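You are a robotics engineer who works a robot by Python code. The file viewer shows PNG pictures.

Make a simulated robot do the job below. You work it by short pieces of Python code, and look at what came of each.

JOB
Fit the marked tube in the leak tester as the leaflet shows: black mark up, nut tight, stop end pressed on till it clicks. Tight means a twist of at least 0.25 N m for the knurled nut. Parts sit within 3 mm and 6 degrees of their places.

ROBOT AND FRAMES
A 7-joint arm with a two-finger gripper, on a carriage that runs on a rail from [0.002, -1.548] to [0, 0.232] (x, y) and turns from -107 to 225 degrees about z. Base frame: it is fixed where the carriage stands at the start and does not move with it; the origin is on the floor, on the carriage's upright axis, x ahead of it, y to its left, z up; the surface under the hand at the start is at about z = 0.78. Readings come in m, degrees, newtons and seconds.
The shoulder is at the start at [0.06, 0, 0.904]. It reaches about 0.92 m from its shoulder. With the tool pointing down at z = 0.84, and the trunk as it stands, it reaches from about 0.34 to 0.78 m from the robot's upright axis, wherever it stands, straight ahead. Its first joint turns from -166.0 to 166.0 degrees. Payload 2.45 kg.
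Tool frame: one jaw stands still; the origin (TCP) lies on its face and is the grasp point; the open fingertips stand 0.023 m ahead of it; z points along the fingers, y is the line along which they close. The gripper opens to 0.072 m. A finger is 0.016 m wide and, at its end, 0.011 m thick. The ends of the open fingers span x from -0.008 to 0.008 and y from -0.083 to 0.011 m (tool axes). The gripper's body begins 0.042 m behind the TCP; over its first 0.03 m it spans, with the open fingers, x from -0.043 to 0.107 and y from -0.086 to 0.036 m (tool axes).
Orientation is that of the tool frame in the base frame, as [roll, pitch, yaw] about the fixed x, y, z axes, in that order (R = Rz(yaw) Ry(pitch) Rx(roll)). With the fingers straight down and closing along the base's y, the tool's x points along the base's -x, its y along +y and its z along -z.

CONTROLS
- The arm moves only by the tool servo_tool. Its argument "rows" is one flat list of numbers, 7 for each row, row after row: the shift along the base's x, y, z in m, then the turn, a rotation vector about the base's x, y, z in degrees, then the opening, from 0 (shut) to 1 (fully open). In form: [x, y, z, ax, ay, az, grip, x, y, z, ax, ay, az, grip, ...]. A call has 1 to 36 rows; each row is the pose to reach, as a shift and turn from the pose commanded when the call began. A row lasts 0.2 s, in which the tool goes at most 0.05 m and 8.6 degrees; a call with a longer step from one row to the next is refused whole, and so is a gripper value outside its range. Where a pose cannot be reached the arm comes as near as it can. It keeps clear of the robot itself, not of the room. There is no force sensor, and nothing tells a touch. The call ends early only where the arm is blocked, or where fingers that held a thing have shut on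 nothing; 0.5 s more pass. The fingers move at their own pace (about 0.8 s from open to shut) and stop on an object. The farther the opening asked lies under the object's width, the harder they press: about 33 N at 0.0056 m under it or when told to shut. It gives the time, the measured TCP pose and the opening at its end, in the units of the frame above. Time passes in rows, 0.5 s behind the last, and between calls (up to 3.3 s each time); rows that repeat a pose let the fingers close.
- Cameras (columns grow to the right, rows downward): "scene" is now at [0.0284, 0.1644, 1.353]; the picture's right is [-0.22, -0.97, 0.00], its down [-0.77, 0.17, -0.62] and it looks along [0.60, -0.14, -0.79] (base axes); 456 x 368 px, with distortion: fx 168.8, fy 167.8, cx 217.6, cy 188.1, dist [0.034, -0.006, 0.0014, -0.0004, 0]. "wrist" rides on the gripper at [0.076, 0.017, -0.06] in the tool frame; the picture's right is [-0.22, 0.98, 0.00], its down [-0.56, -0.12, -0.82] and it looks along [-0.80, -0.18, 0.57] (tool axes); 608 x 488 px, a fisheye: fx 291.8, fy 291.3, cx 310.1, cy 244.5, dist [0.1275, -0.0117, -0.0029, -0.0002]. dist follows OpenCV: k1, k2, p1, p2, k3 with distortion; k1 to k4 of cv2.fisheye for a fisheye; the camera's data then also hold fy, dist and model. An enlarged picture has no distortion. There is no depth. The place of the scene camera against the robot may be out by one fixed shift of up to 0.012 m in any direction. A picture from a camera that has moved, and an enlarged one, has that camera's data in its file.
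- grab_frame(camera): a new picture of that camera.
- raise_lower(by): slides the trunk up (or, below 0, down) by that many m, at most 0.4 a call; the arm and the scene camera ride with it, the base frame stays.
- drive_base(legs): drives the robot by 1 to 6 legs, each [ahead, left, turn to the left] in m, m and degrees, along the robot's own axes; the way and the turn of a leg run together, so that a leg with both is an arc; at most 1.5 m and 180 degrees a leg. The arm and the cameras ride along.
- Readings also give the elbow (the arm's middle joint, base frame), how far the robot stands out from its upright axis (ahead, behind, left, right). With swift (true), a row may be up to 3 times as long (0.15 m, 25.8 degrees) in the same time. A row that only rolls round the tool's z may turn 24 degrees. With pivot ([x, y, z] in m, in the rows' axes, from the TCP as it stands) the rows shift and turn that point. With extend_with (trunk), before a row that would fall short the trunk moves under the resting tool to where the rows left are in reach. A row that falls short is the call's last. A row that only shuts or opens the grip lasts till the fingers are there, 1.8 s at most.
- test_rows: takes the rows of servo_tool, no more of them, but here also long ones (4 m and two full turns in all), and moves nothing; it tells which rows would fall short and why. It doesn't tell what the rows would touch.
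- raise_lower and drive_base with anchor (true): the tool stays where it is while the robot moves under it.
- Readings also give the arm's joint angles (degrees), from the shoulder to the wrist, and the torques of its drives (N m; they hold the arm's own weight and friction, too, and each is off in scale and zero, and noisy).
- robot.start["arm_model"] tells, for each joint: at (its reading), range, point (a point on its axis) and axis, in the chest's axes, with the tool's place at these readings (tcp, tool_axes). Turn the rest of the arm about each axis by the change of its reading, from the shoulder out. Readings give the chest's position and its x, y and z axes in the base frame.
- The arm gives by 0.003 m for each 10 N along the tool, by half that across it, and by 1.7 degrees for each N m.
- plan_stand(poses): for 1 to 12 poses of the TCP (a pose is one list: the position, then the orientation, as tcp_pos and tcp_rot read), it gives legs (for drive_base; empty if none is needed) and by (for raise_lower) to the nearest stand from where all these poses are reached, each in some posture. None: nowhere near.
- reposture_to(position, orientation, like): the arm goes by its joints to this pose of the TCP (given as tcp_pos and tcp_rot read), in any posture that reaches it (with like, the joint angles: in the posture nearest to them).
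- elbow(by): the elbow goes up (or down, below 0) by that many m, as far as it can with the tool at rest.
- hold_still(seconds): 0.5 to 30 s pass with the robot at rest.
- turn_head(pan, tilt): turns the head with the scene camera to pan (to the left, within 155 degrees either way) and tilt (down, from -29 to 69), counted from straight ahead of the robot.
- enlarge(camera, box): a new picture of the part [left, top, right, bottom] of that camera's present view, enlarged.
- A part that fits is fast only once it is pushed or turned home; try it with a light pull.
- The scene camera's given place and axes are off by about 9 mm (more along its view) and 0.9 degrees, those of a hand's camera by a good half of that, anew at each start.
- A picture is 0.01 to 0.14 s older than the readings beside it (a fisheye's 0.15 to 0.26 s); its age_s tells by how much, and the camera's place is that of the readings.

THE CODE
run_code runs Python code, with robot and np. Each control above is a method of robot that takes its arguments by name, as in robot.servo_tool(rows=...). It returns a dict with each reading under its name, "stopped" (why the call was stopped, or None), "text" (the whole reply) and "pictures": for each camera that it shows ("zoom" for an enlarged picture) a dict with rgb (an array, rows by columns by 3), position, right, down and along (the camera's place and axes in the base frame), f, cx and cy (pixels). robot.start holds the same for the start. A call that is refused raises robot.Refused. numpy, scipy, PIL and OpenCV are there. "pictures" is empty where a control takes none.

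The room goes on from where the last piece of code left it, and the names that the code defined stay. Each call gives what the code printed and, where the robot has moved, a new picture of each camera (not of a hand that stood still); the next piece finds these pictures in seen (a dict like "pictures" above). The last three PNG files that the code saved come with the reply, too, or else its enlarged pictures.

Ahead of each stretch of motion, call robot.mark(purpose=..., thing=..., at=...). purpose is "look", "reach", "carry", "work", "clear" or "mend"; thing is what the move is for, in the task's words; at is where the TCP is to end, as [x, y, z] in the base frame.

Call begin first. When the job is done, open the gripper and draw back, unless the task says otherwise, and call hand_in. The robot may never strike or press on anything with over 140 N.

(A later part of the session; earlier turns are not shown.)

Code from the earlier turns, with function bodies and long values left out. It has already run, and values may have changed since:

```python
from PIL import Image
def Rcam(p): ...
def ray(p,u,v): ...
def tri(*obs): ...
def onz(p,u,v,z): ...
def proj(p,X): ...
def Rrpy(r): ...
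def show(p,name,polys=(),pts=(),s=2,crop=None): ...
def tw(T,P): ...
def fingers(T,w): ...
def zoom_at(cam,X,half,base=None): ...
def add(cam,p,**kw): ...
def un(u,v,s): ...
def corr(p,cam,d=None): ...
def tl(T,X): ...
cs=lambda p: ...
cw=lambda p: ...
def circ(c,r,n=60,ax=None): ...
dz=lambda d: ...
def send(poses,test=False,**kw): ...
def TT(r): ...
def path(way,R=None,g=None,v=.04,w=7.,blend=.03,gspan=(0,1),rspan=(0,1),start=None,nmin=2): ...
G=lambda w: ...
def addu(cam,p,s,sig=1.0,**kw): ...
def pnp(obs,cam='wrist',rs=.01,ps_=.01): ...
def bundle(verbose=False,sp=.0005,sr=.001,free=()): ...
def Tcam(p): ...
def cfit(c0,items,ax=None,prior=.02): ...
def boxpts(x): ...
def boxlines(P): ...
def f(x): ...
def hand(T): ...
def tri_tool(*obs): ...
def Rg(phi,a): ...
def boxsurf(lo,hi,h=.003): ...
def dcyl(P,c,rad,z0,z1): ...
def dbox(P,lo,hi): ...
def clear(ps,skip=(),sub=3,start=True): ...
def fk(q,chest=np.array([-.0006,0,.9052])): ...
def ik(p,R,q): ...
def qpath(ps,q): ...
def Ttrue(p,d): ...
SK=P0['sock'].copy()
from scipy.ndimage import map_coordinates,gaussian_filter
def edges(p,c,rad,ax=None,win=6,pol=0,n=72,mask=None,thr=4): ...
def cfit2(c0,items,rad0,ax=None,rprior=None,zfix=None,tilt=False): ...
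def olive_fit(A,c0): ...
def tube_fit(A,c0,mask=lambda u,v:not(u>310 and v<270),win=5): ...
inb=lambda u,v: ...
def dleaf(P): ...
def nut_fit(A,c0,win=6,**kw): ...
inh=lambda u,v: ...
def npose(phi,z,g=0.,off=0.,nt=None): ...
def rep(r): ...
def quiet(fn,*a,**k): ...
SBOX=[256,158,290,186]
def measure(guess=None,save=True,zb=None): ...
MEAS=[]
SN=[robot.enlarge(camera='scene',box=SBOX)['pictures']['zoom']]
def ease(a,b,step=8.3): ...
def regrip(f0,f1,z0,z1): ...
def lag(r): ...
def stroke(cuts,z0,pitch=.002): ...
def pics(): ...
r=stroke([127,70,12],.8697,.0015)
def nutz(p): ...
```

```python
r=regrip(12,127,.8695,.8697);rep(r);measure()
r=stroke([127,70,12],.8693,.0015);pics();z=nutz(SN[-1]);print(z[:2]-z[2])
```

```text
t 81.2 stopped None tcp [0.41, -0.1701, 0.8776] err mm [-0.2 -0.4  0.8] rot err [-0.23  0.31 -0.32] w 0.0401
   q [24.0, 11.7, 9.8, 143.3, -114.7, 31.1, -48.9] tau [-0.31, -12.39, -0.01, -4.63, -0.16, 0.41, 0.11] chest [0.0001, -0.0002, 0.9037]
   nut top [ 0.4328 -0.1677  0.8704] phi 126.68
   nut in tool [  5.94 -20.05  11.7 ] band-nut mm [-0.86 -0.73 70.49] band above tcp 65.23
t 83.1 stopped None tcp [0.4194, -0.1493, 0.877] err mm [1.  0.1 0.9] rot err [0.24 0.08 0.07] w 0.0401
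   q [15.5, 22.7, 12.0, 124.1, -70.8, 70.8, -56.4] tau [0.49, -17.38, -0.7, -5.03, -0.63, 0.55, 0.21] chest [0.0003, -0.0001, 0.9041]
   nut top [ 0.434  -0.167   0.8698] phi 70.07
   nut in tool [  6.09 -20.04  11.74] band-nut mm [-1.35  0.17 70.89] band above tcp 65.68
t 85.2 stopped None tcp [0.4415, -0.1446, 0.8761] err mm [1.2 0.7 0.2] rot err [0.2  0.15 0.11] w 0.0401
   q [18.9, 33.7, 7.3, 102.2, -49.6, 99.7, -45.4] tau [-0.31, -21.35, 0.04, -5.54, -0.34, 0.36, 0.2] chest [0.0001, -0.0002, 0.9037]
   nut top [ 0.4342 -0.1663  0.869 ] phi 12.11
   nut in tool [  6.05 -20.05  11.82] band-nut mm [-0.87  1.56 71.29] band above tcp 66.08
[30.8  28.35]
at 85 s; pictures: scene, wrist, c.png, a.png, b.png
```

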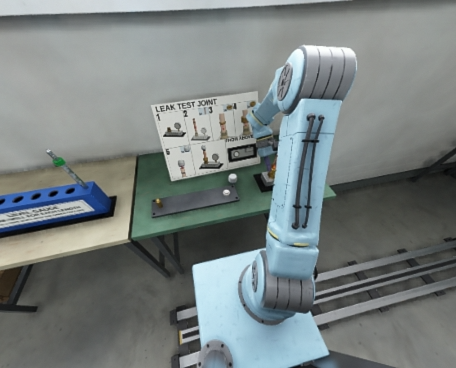

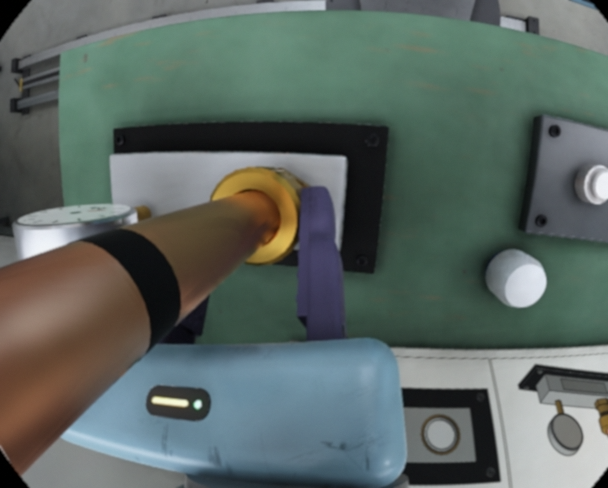

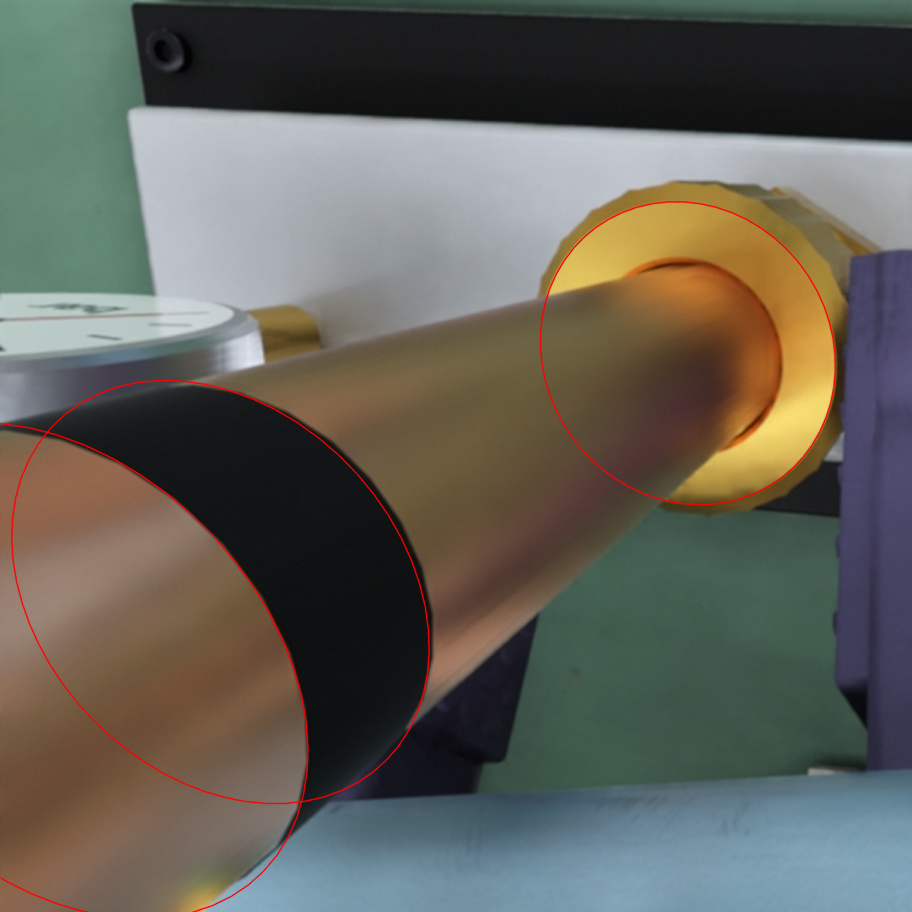

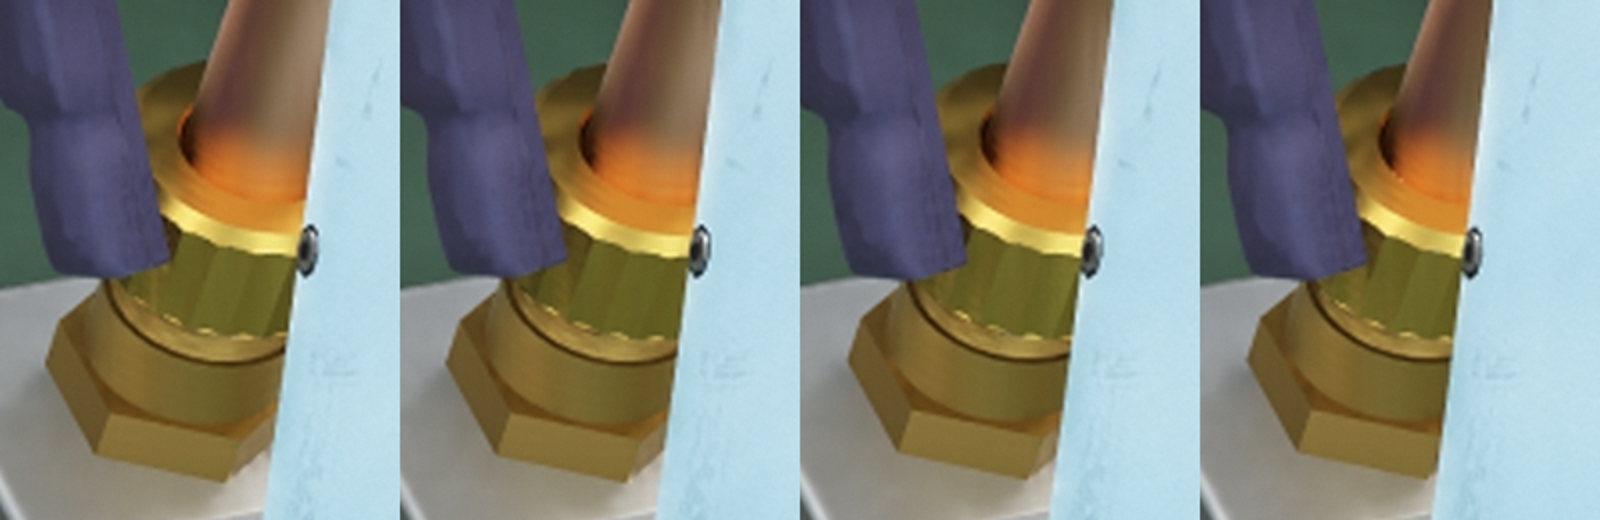

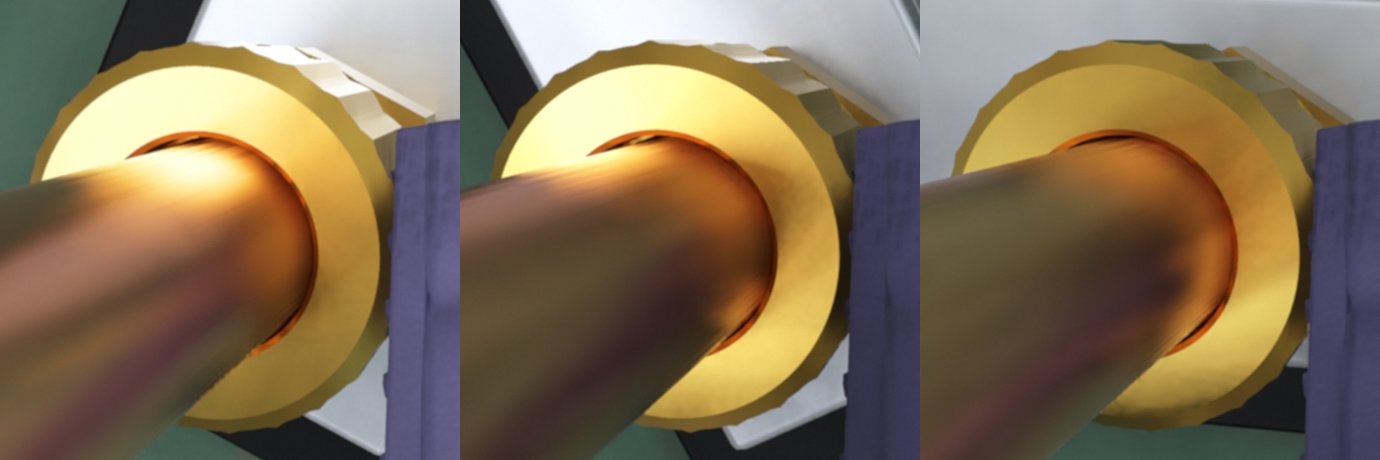

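```python
AX=np.array([.4333,-.1670])
r=regrip(12,127,.8690,.8692);rep(r);measure()
r=stroke([127,89,50,12],.8688,.0015);pics();z=nutz(SN[-1]);print(z[:2]-z[2])
```

```text
t 90.3 stopped None tcp [0.4106, -0.1699, 0.8765] err mm [ 0.1 -0.3  0.2] rot err [-0.05  0.06 -0.06] w 0.0393
   q [23.2, 11.7, 8.8, 143.3, -115.5, 30.7, -48.0] tau [-0.33, -12.38, -0.08, -4.77, -0.22, 0.42, 0.12] chest [0.0001, -0.0002, 0.9037]
   nut top [ 0.4334 -0.1674  0.8694] phi 126.94
   nut in tool [  5.46 -19.7   11.42] band-nut mm [-1.01 -1.03 71.16] band above tcp 65.9
t 91.8 stopped None tcp [0.4132, -0.156, 0.8766] err mm [-0.5 -1.   0.9] rot err [0.2  0.15 0.07] w 0.0393
   q [17.4, 18.6, 13.0, 131.8, -80.5, 58.2, -57.1] tau [-0.88, -15.41, 0.27, -5.17, -0.52, 0.18, 0.11] chest [0.0001, -0.0002, 0.9044]
   nut top [ 0.4328 -0.168   0.8694] phi 89.07
   nut in tool [  5.53 -19.69  11.4 ] band-nut mm [-1.69 -0.41 71.44] band above tcp 66.16
t 93.4 stopped None tcp [0.4247, -0.1456, 0.8762] err mm [-1.  -0.2  0.6] rot err [ 0.1   0.12 -0.23] w 0.0393
   q [15.2, 27.1, 10.1, 115.7, -62.8, 82.2, -53.9] tau [-0.39, -17.16, 0.51, -4.64, 0.04, 0.09, 0.21] chest [-0.0001, -0.0002, 0.9044]
   nut top [ 0.4322 -0.1673  0.8691] phi 49.77
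   nut in tool [  5.52 -19.7   11.45] band-nut mm [-1.39  0.73 71.63] band above tcp 66.33
t 94.9 stopped None tcp [0.4402, -0.1455, 0.8773] err mm [-0.4 -0.3  1.9] rot err [ 0.15  0.03 -0.03] w 0.0393
   q [17.8, 33.6, 5.6, 102.3, -48.7, 99.0, -45.7] tau [-0.55, -21.44, 0.46, -6.16, -0.29, 0.12, 0.06] chest [-0.0, -0.0002, 0.9044]
   nut top [ 0.4329 -0.1672  0.8702] phi 11.97
   nut in tool [  5.46 -19.73  11.52] band-nut mm [-0.93  1.61 72.09] band above tcp 66.68
[30.6 30.9]
at 95 s; pictures: scene, wrist, c.png, a.png, b.png
```

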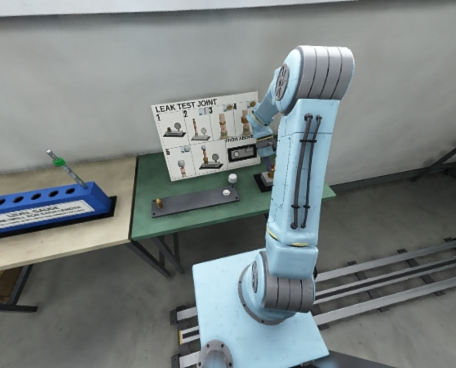

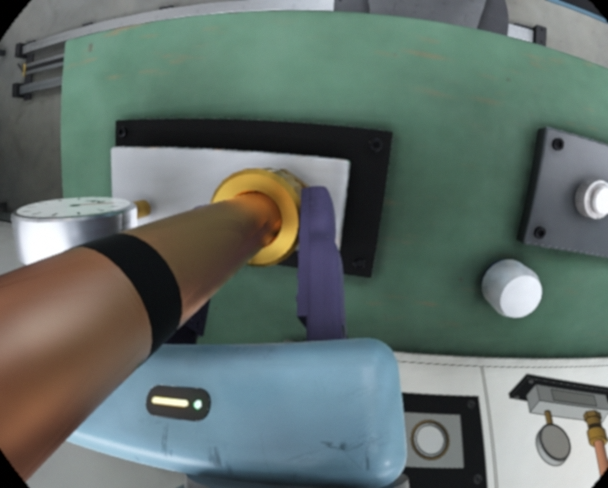

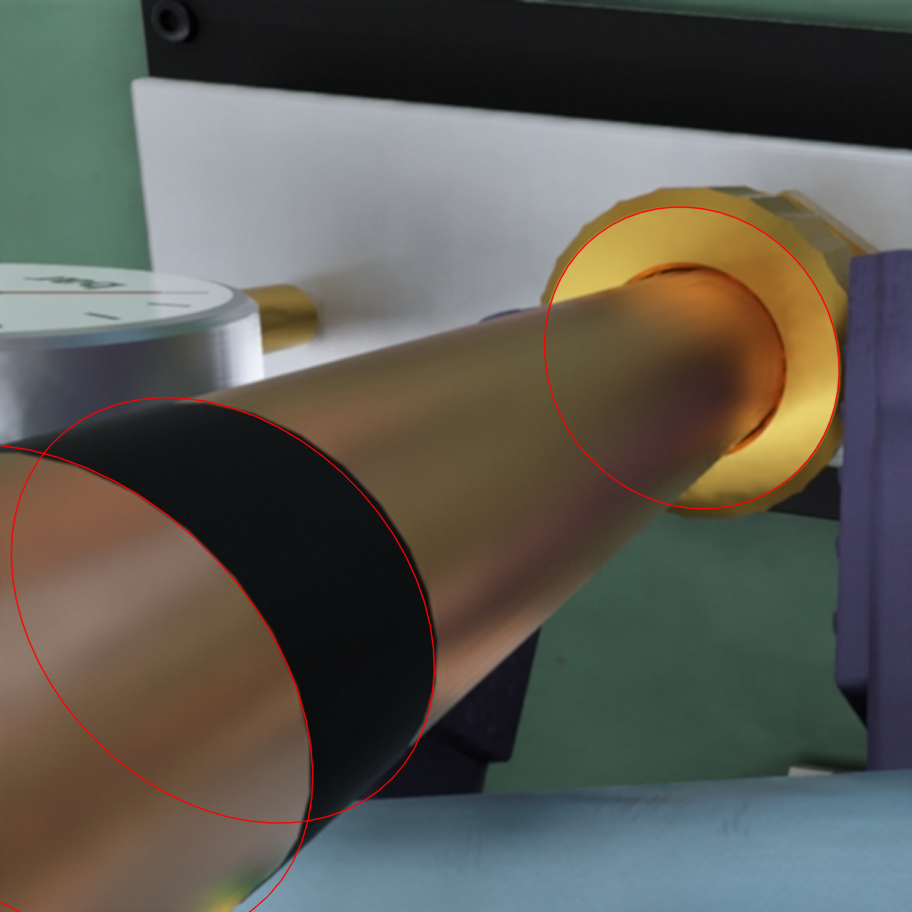

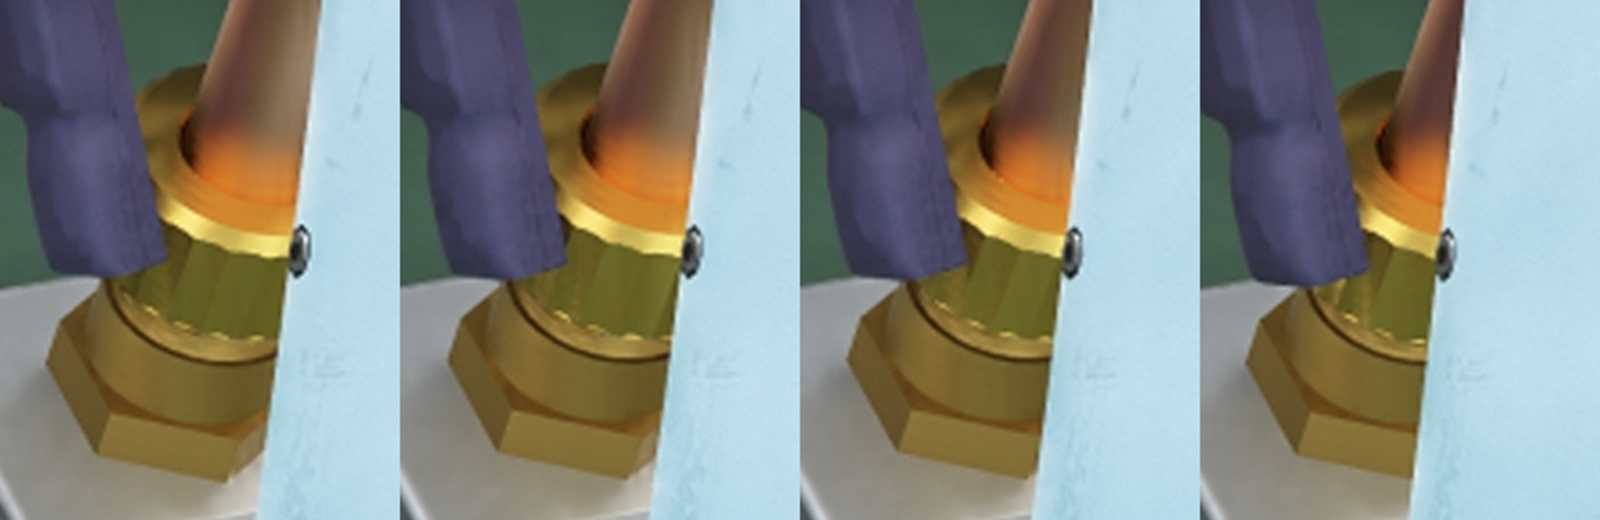

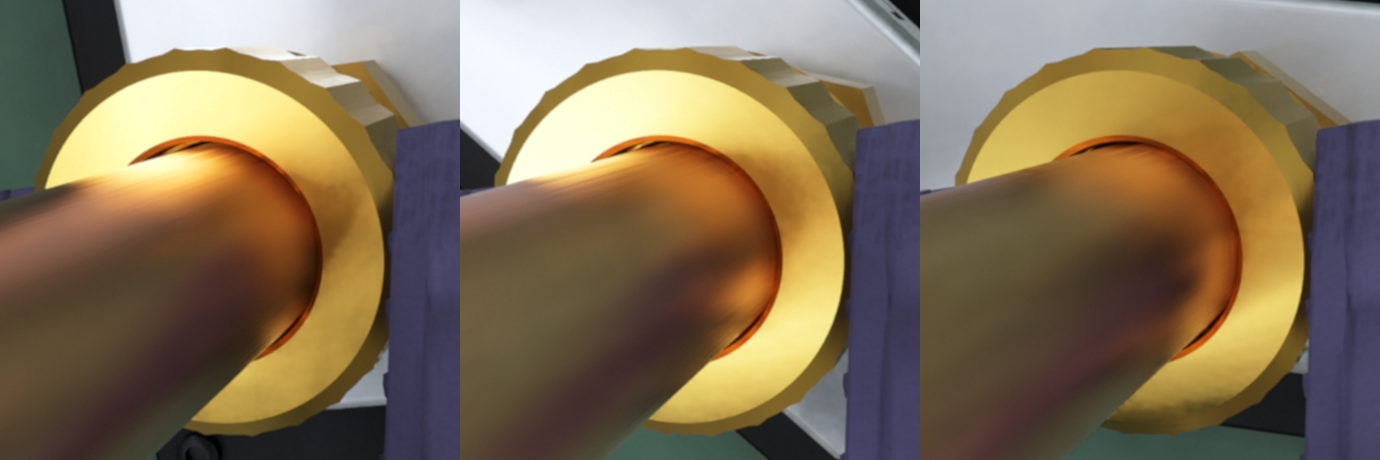

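```python
clear([npose(9.5,.868,G(.049),.004)],skip=('nut',),start=False)
r=regrip(12,129.5,.8686,.8688);rep(r);measure()
r=stroke([129.5,89.5,49.5,9.5],.8684,.0015);pics()
```

```text
{'tube': (12.1, 'palm', 0), 'body': (8.3, 'ff', 0), 'block': (32.3, 'ff', 0), 'gauge': (23.4, 'palm', 0), 'leaf': (38.6, 'wrist', 0)}
t 100.0 stopped None tcp [0.4117, -0.1717, 0.8755] err mm [ 1.1 -1.1 -0.4] rot err [-0.25 -0.01 -0.23] w 0.0396
   q [23.9, 11.6, 8.5, 143.9, -120.2, 29.4, -45.5] tau [-0.23, -12.39, -0.18, -4.49, -0.01, 0.45, 0.03] chest [0.0001, -0.0002, 0.9042]
   nut top [ 0.4344 -0.1683  0.8684] phi 129.27
   nut in tool [  5.26 -19.85  11.61] band-nut mm [-0.15  0.1  70.29] band above tcp 64.76
t 101.5 stopped None tcp [0.4155, -0.1558, 0.8774] err mm [ 1.9 -0.6  2.1] rot err [0.   0.15 0.07] w 0.0396
   q [16.6, 18.4, 12.1, 132.1, -80.7, 57.6, -57.0] tau [-1.37, -15.27, 0.65, -4.25, -0.23, 0.3, 0.18] chest [0.0003, -0.0004, 0.9038]
   nut top [ 0.4352 -0.1676  0.8703] phi 89.57
   nut in tool [  5.33 -19.81  11.56] band-nut mm [-2.   -0.59 72.32] band above tcp 66.8
t 103.0 stopped None tcp [0.4264, -0.1455, 0.8756] err mm [ 0.5 -0.2  0.5] rot err [ 0.25 -0.01 -0.03] w 0.0391
   q [14.6, 27.1, 9.2, 115.5, -62.1, 82.2, -54.1] tau [-2.36, -16.8, 1.48, -4.52, 0.38, 0.22, 0.17] chest [-0.0, -0.0003, 0.9039]
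   nut top [ 0.4338 -0.1672  0.8684] phi 49.47
   nut in tool [  5.33 -19.79  11.59] band-nut mm [-0.61  0.54 71.14] band above tcp 65.64
t 104.6 stopped None tcp [0.4406, -0.1455, 0.8755] err mm [-1.   0.1  0.5] rot err [ 0.17 -0.07 -0.13] w 0.0391
   q [17.6, 33.9, 4.5, 101.6, -47.3, 99.7, -45.3] tau [-0.49, -20.15, 0.31, -4.91, 0.19, 0.4, 0.2] chest [-0.0, -0.0002, 0.9039]
   nut top [ 0.4323 -0.1669  0.8684] phi 9.37
   nut in tool [  5.28 -19.8   11.62] band-nut mm [-1.04  1.98 72.81] band above tcp 67.23
at 105 s; pictures: scene, wrist, c.png, a.png, b.png
```

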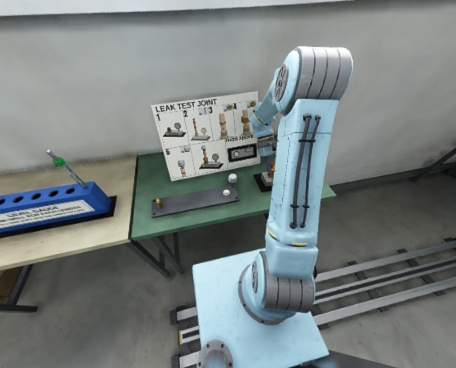

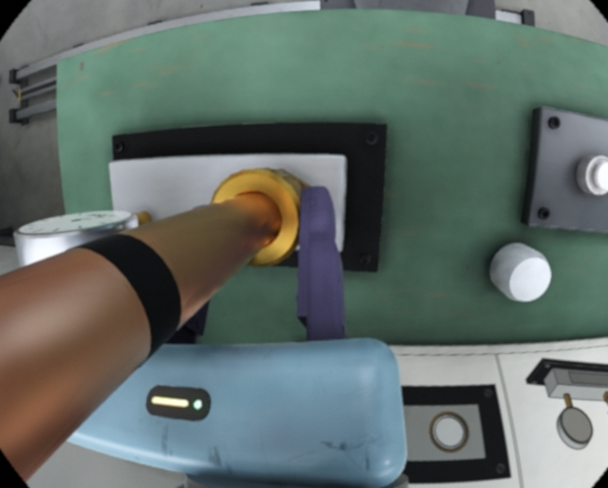

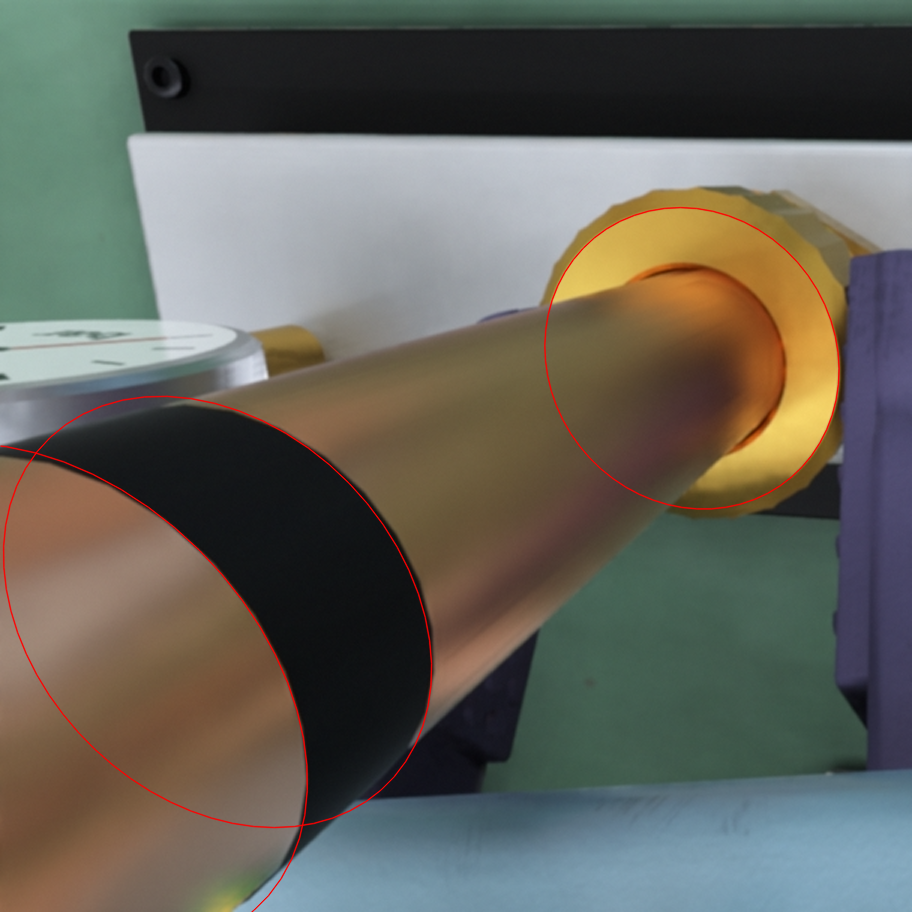

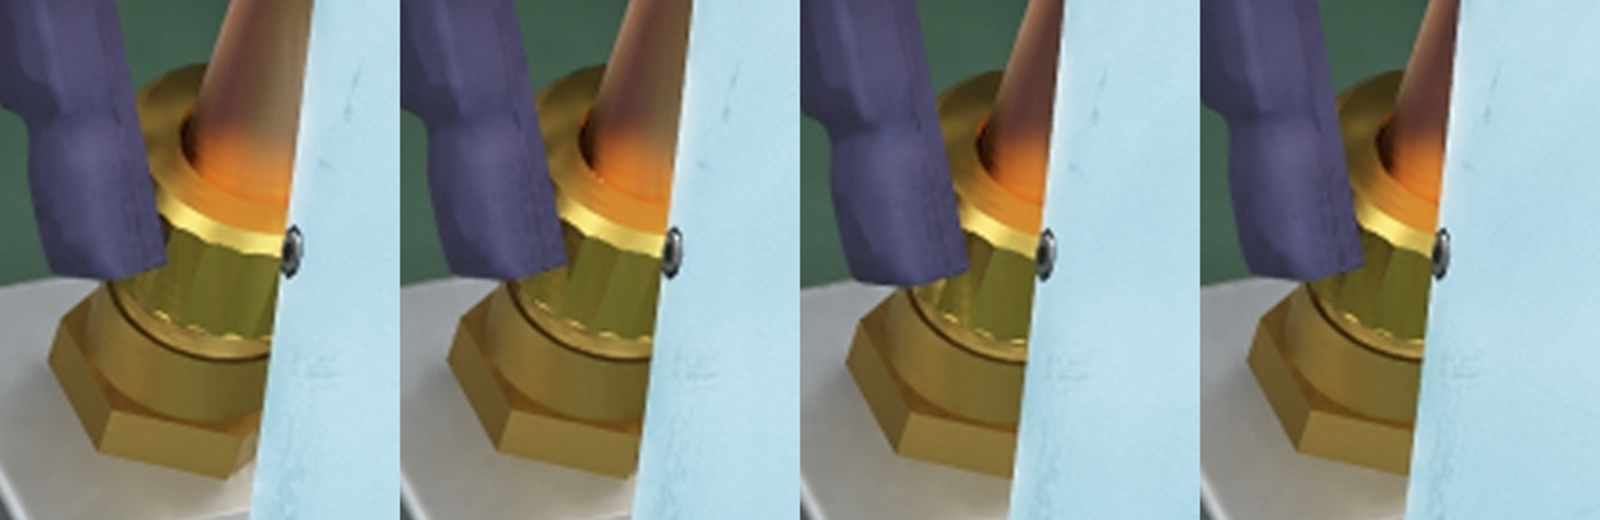

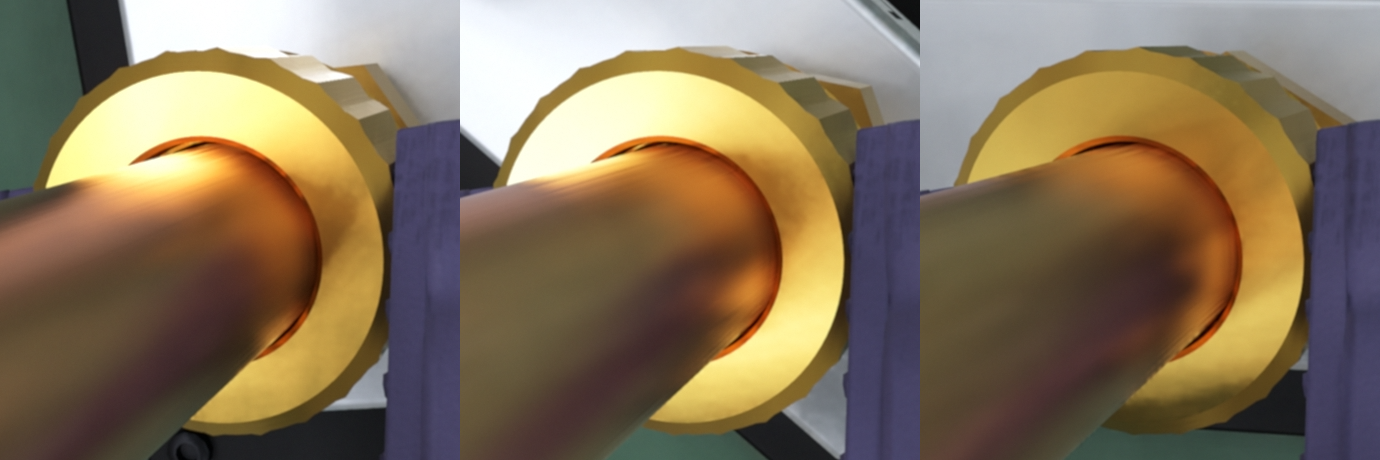

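```python
r=regrip(9.5,129.5,.8681,.8683);rep(r);measure()
r=stroke([129.5,89.5,49.5,9.5],.8679,.0015);pics()
```

```text
t 109.4 stopped None tcp [0.4107, -0.1706, 0.8757] err mm [ 0.1 -0.   0.3] rot err [-0.15 -0.13 -0.1 ] w 0.0398
   q [23.7, 11.4, 8.2, 143.9, -120.2, 28.8, -45.3] tau [-1.05, -11.87, 0.46, -5.06, -0.29, 0.21, 0.1] chest [-0.0001, 0.0005, 0.9033]
   nut top [ 0.4334 -0.1671  0.8687] phi 129.4
   nut in tool [  4.86 -19.95  12.29] band-nut mm [-0.08  0.15 70.86] band above tcp 64.6
t 110.9 stopped None tcp [0.4134, -0.1545, 0.8756] err mm [-0.2  0.7  0.8] rot err [-0.   -0.08  0.06] w 0.0392
   q [14.0, 18.2, 9.1, 132.1, -80.0, 56.5, -56.9] tau [-1.28, -13.8, 0.54, -4.73, -0.3, -0.11, 0.08] chest [0.0, 0.0004, 0.9033]
   nut top [ 0.4331 -0.1663  0.8686] phi 89.56
   nut in tool [  4.94 -19.77  12.26] band-nut mm [-2.13 -0.61 73.05] band above tcp 66.83
t 112.5 stopped None tcp [0.4259, -0.1458, 0.8754] err mm [ 0.  -0.5  0.8] rot err [-0.2   0.07  0.16] w 0.0392
   q [13.9, 27.1, 8.4, 115.6, -62.1, 81.9, -54.0] tau [-0.4, -17.07, 0.45, -5.86, -0.56, -0.44, 0.15] chest [-0.0001, 0.0006, 0.9032]
   nut top [ 0.4334 -0.1675  0.8684] phi 49.66
   nut in tool [  4.96 -19.77  12.29] band-nut mm [ 0.07  0.25 71.1 ] band above tcp 64.91
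t 114.1 stopped None tcp [0.4411, -0.146, 0.8749] err mm [-0.5 -0.4  0.4] rot err [-0.03  0.2  -0.2 ] w 0.0392
   q [16.9, 34.1, 3.7, 101.5, -47.2, 99.8, -45.5] tau [-0.34, -19.76, 0.09, -5.99, -0.32, -0.24, 0.13] chest [-0.0001, 0.0006, 0.9032]
   nut top [ 0.4327 -0.1674  0.8679] phi 9.3
   nut in tool [  4.88 -19.79  12.37] band-nut mm [-1.27  2.17 73.49] band above tcp 67.18
at 114 s; pictures: scene, wrist, c.png, a.png, b.png
```

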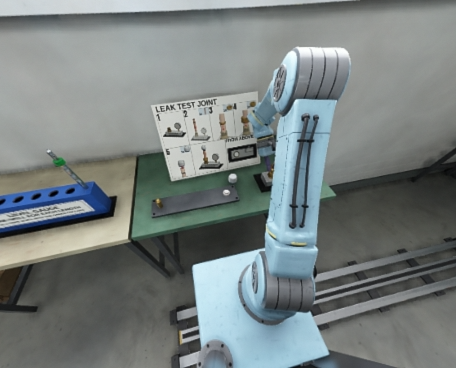

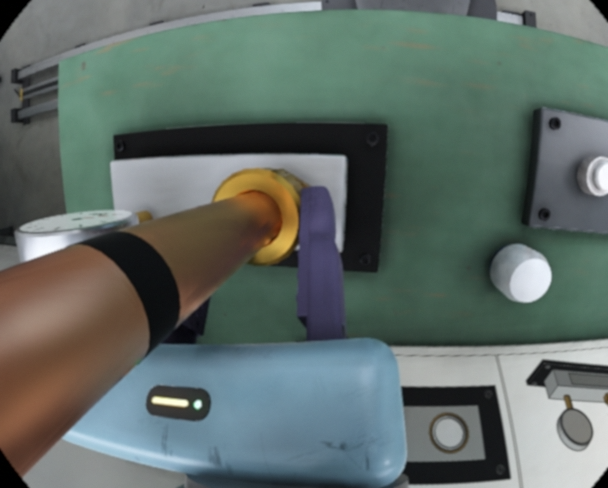

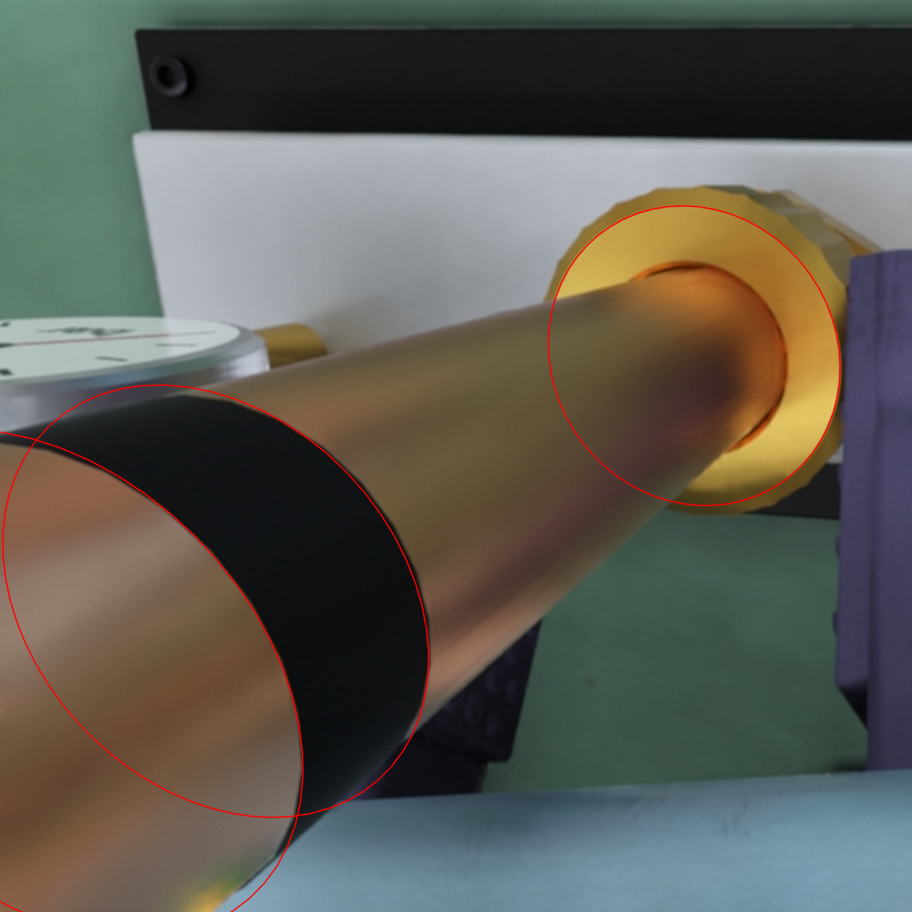

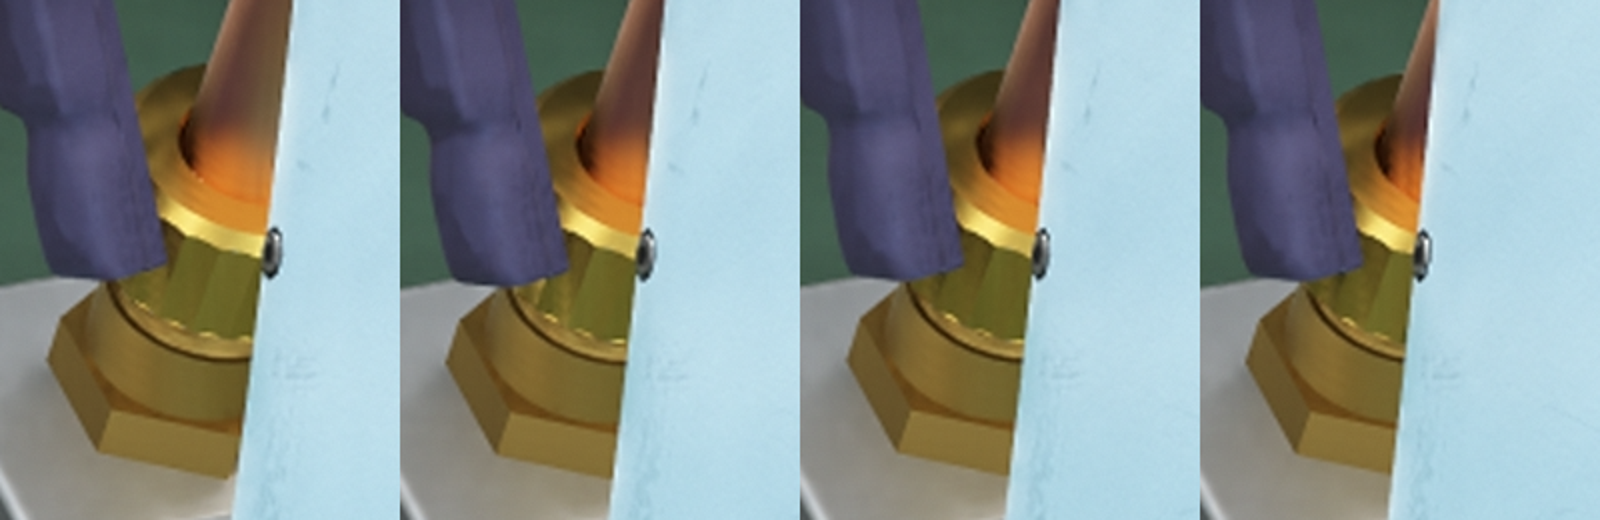

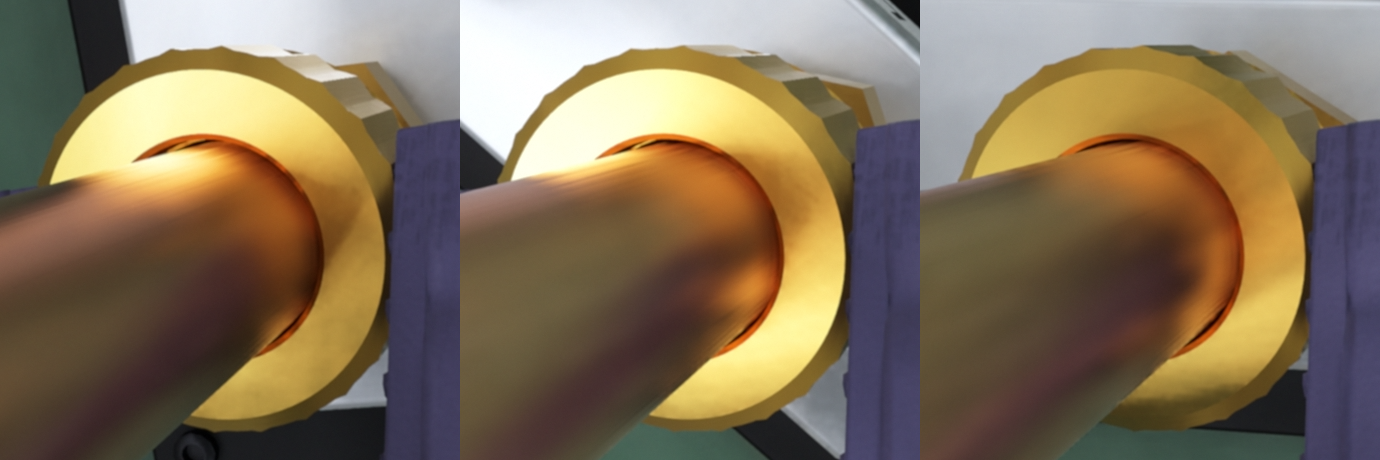

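```python
r=regrip(9.5,129.5,.8676,.8677);rep(r);measure()
r=stroke([129.5,89.5,49.5,9.5],.8674,.0015);pics()
```

```text
t 119.0 stopped None tcp [0.4109, -0.1701, 0.8738] err mm [ 0.3  0.5 -1. ] rot err [-0.05  0.06 -0.06] w 0.0392
   q [21.2, 11.6, 5.5, 144.1, -121.3, 28.5, -43.8] tau [-0.2, -12.41, -0.48, -4.09, 0.02, 0.49, 0.08] chest [0.0002, 0.0005, 0.9032]
   nut top [ 0.4336 -0.1666  0.8667] phi 129.44
   nut in tool [  5.81 -19.87  11.91] band-nut mm [-0.31  0.12 71.39] band above tcp 66.04
t 120.5 stopped None tcp [0.4134, -0.1543, 0.8754] err mm [-0.2  0.9  1.1] rot err [ 0.3  -0.08  0.36] w 0.0392
   q [13.9, 18.2, 8.9, 132.3, -79.9, 56.0, -56.8] tau [0.36, -15.17, -0.74, -4.93, -0.55, 0.49, 0.11] chest [0.0003, 0.0006, 0.9027]
   nut top [ 0.4331 -0.166   0.8683] phi 89.86
   nut in tool [  5.86 -19.74  11.87] band-nut mm [-2.18 -0.6  73.31] band above tcp 67.96
t 122.2 stopped None tcp [0.4257, -0.1454, 0.8743] err mm [-0.2 -0.1  0.2] rot err [ 0.1  -0.19  0.16] w 0.0392
   q [12.4, 26.9, 6.4, 115.7, -60.9, 80.6, -54.4] tau [-0.33, -18.35, -0.01, -5.23, -0.5, 0.32, 0.14] chest [0.0002, 0.0005, 0.9027]
   nut top [ 0.4332 -0.1671  0.8672] phi 49.66
   nut in tool [  5.86 -19.73  11.89] band-nut mm [-0.95  0.5  72.42] band above tcp 67.03
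t 123.7 stopped None tcp [0.4422, -0.1463, 0.8751] err mm [ 0.6 -0.7  1.1] rot err [-0.06 -0.11  0.26] w 0.0392
   q [15.6, 33.9, 1.9, 101.7, -46.2, 98.8, -46.1] tau [0.25, -20.19, -0.57, -4.45, -0.17, 0.47, 0.19] chest [0.0002, 0.0005, 0.9027]
   nut top [ 0.4341 -0.1678  0.868 ] phi 9.76
   nut in tool [  5.78 -19.77  11.99] band-nut mm [-0.95  1.81 73.53] band above tcp 68.03
at 124 s; pictures: scene, wrist, c.png, a.png, b.png
```

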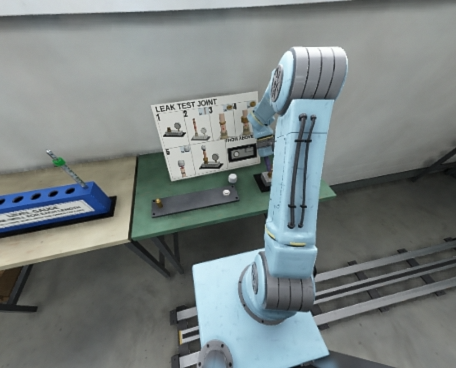

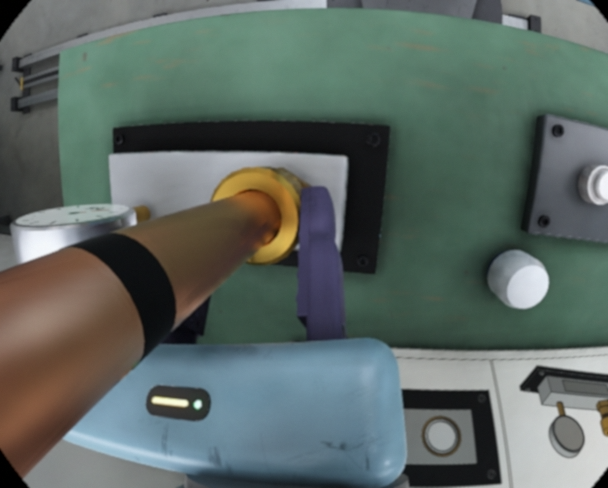

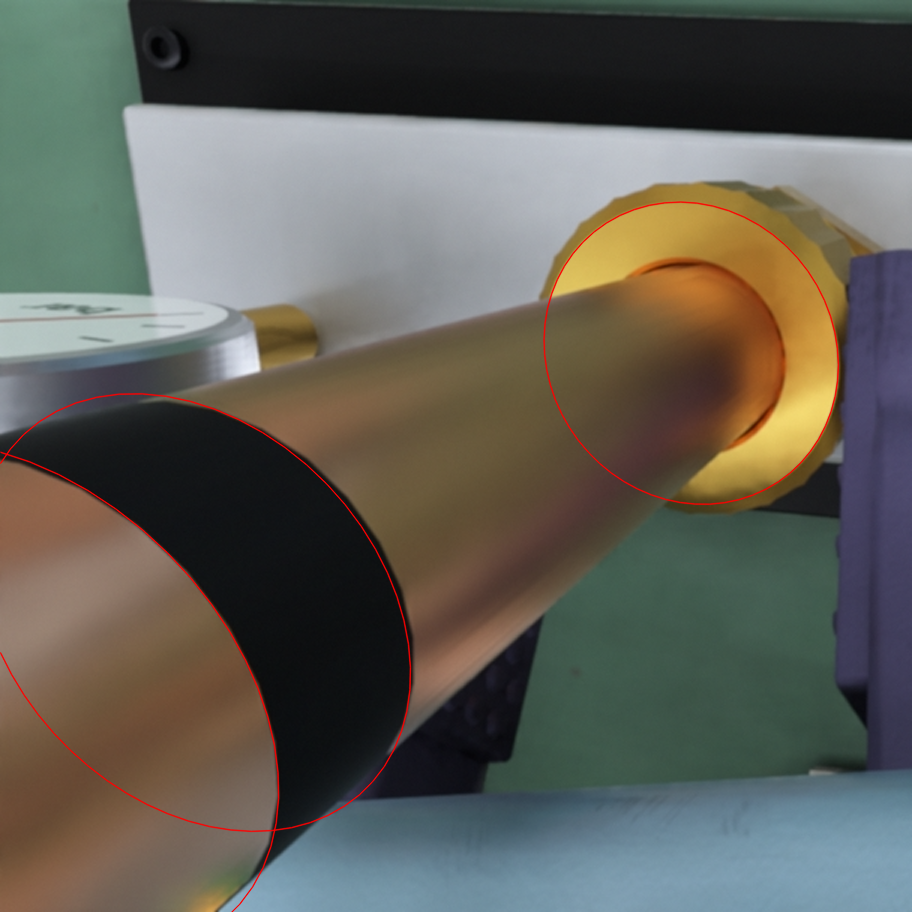

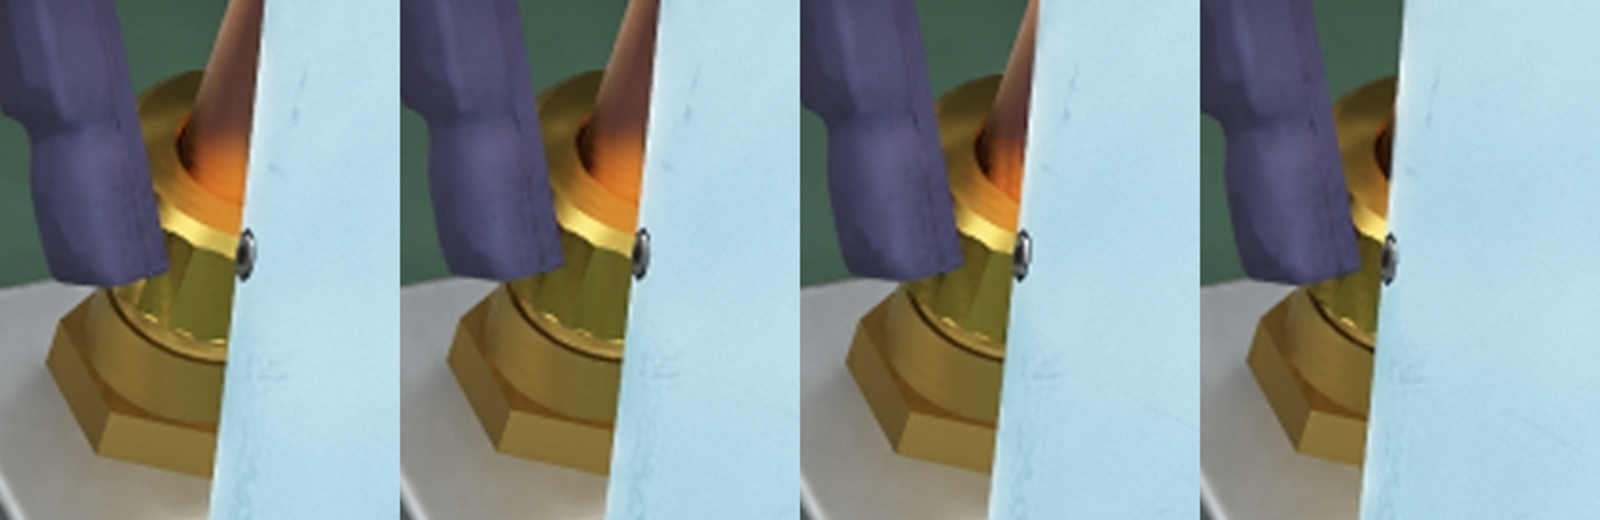

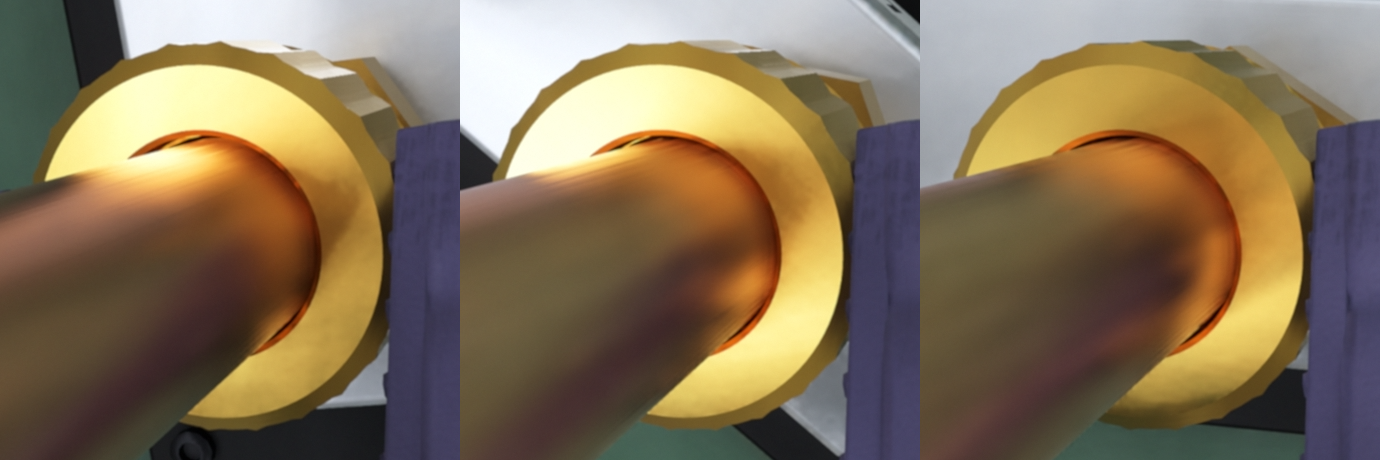

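```python
r=regrip(9.5,129.5,.8672,.8674);rep(r);measure()
r=stroke([129.5,89.5,49.5,9.5],.8671,.0015);pics()
```

```text
t 128.4 stopped None tcp [0.411, -0.1707, 0.8754] err mm [ 0.4 -0.1  0.9] rot err [-0.17  0.05  0.17] w 0.0392
   q [20.7, 11.8, 5.0, 144.1, -121.6, 28.5, -43.7] tau [-0.51, -12.35, -0.05, -4.58, -0.15, 0.4, 0.11] chest [-0.0003, 0.0003, 0.9043]
   nut top [ 0.4337 -0.1671  0.8683] phi 129.67
   nut in tool [  5.78 -19.84  12.12] band-nut mm [-0.2  -0.12 71.92] band above tcp 66.3
t 129.9 stopped None tcp [0.4137, -0.1549, 0.8744] err mm [0.1 0.3 0.4] rot err [0.2  0.15 0.67] w 0.0392
   q [11.3, 18.2, 5.8, 132.5, -79.4, 54.7, -56.9] tau [0.57, -15.38, -0.7, -4.19, -0.22, 0.66, 0.37] chest [-0.0, 0.0003, 0.9043]
   nut top [ 0.4335 -0.1665  0.8672] phi 90.17
   nut in tool [  5.82 -19.74  12.11] band-nut mm [-2.02 -0.53 73.77] band above tcp 68.16
TWIST at 89.5
at 130 s; pictures: scene, wrist, c.png, a.png, b.png
```

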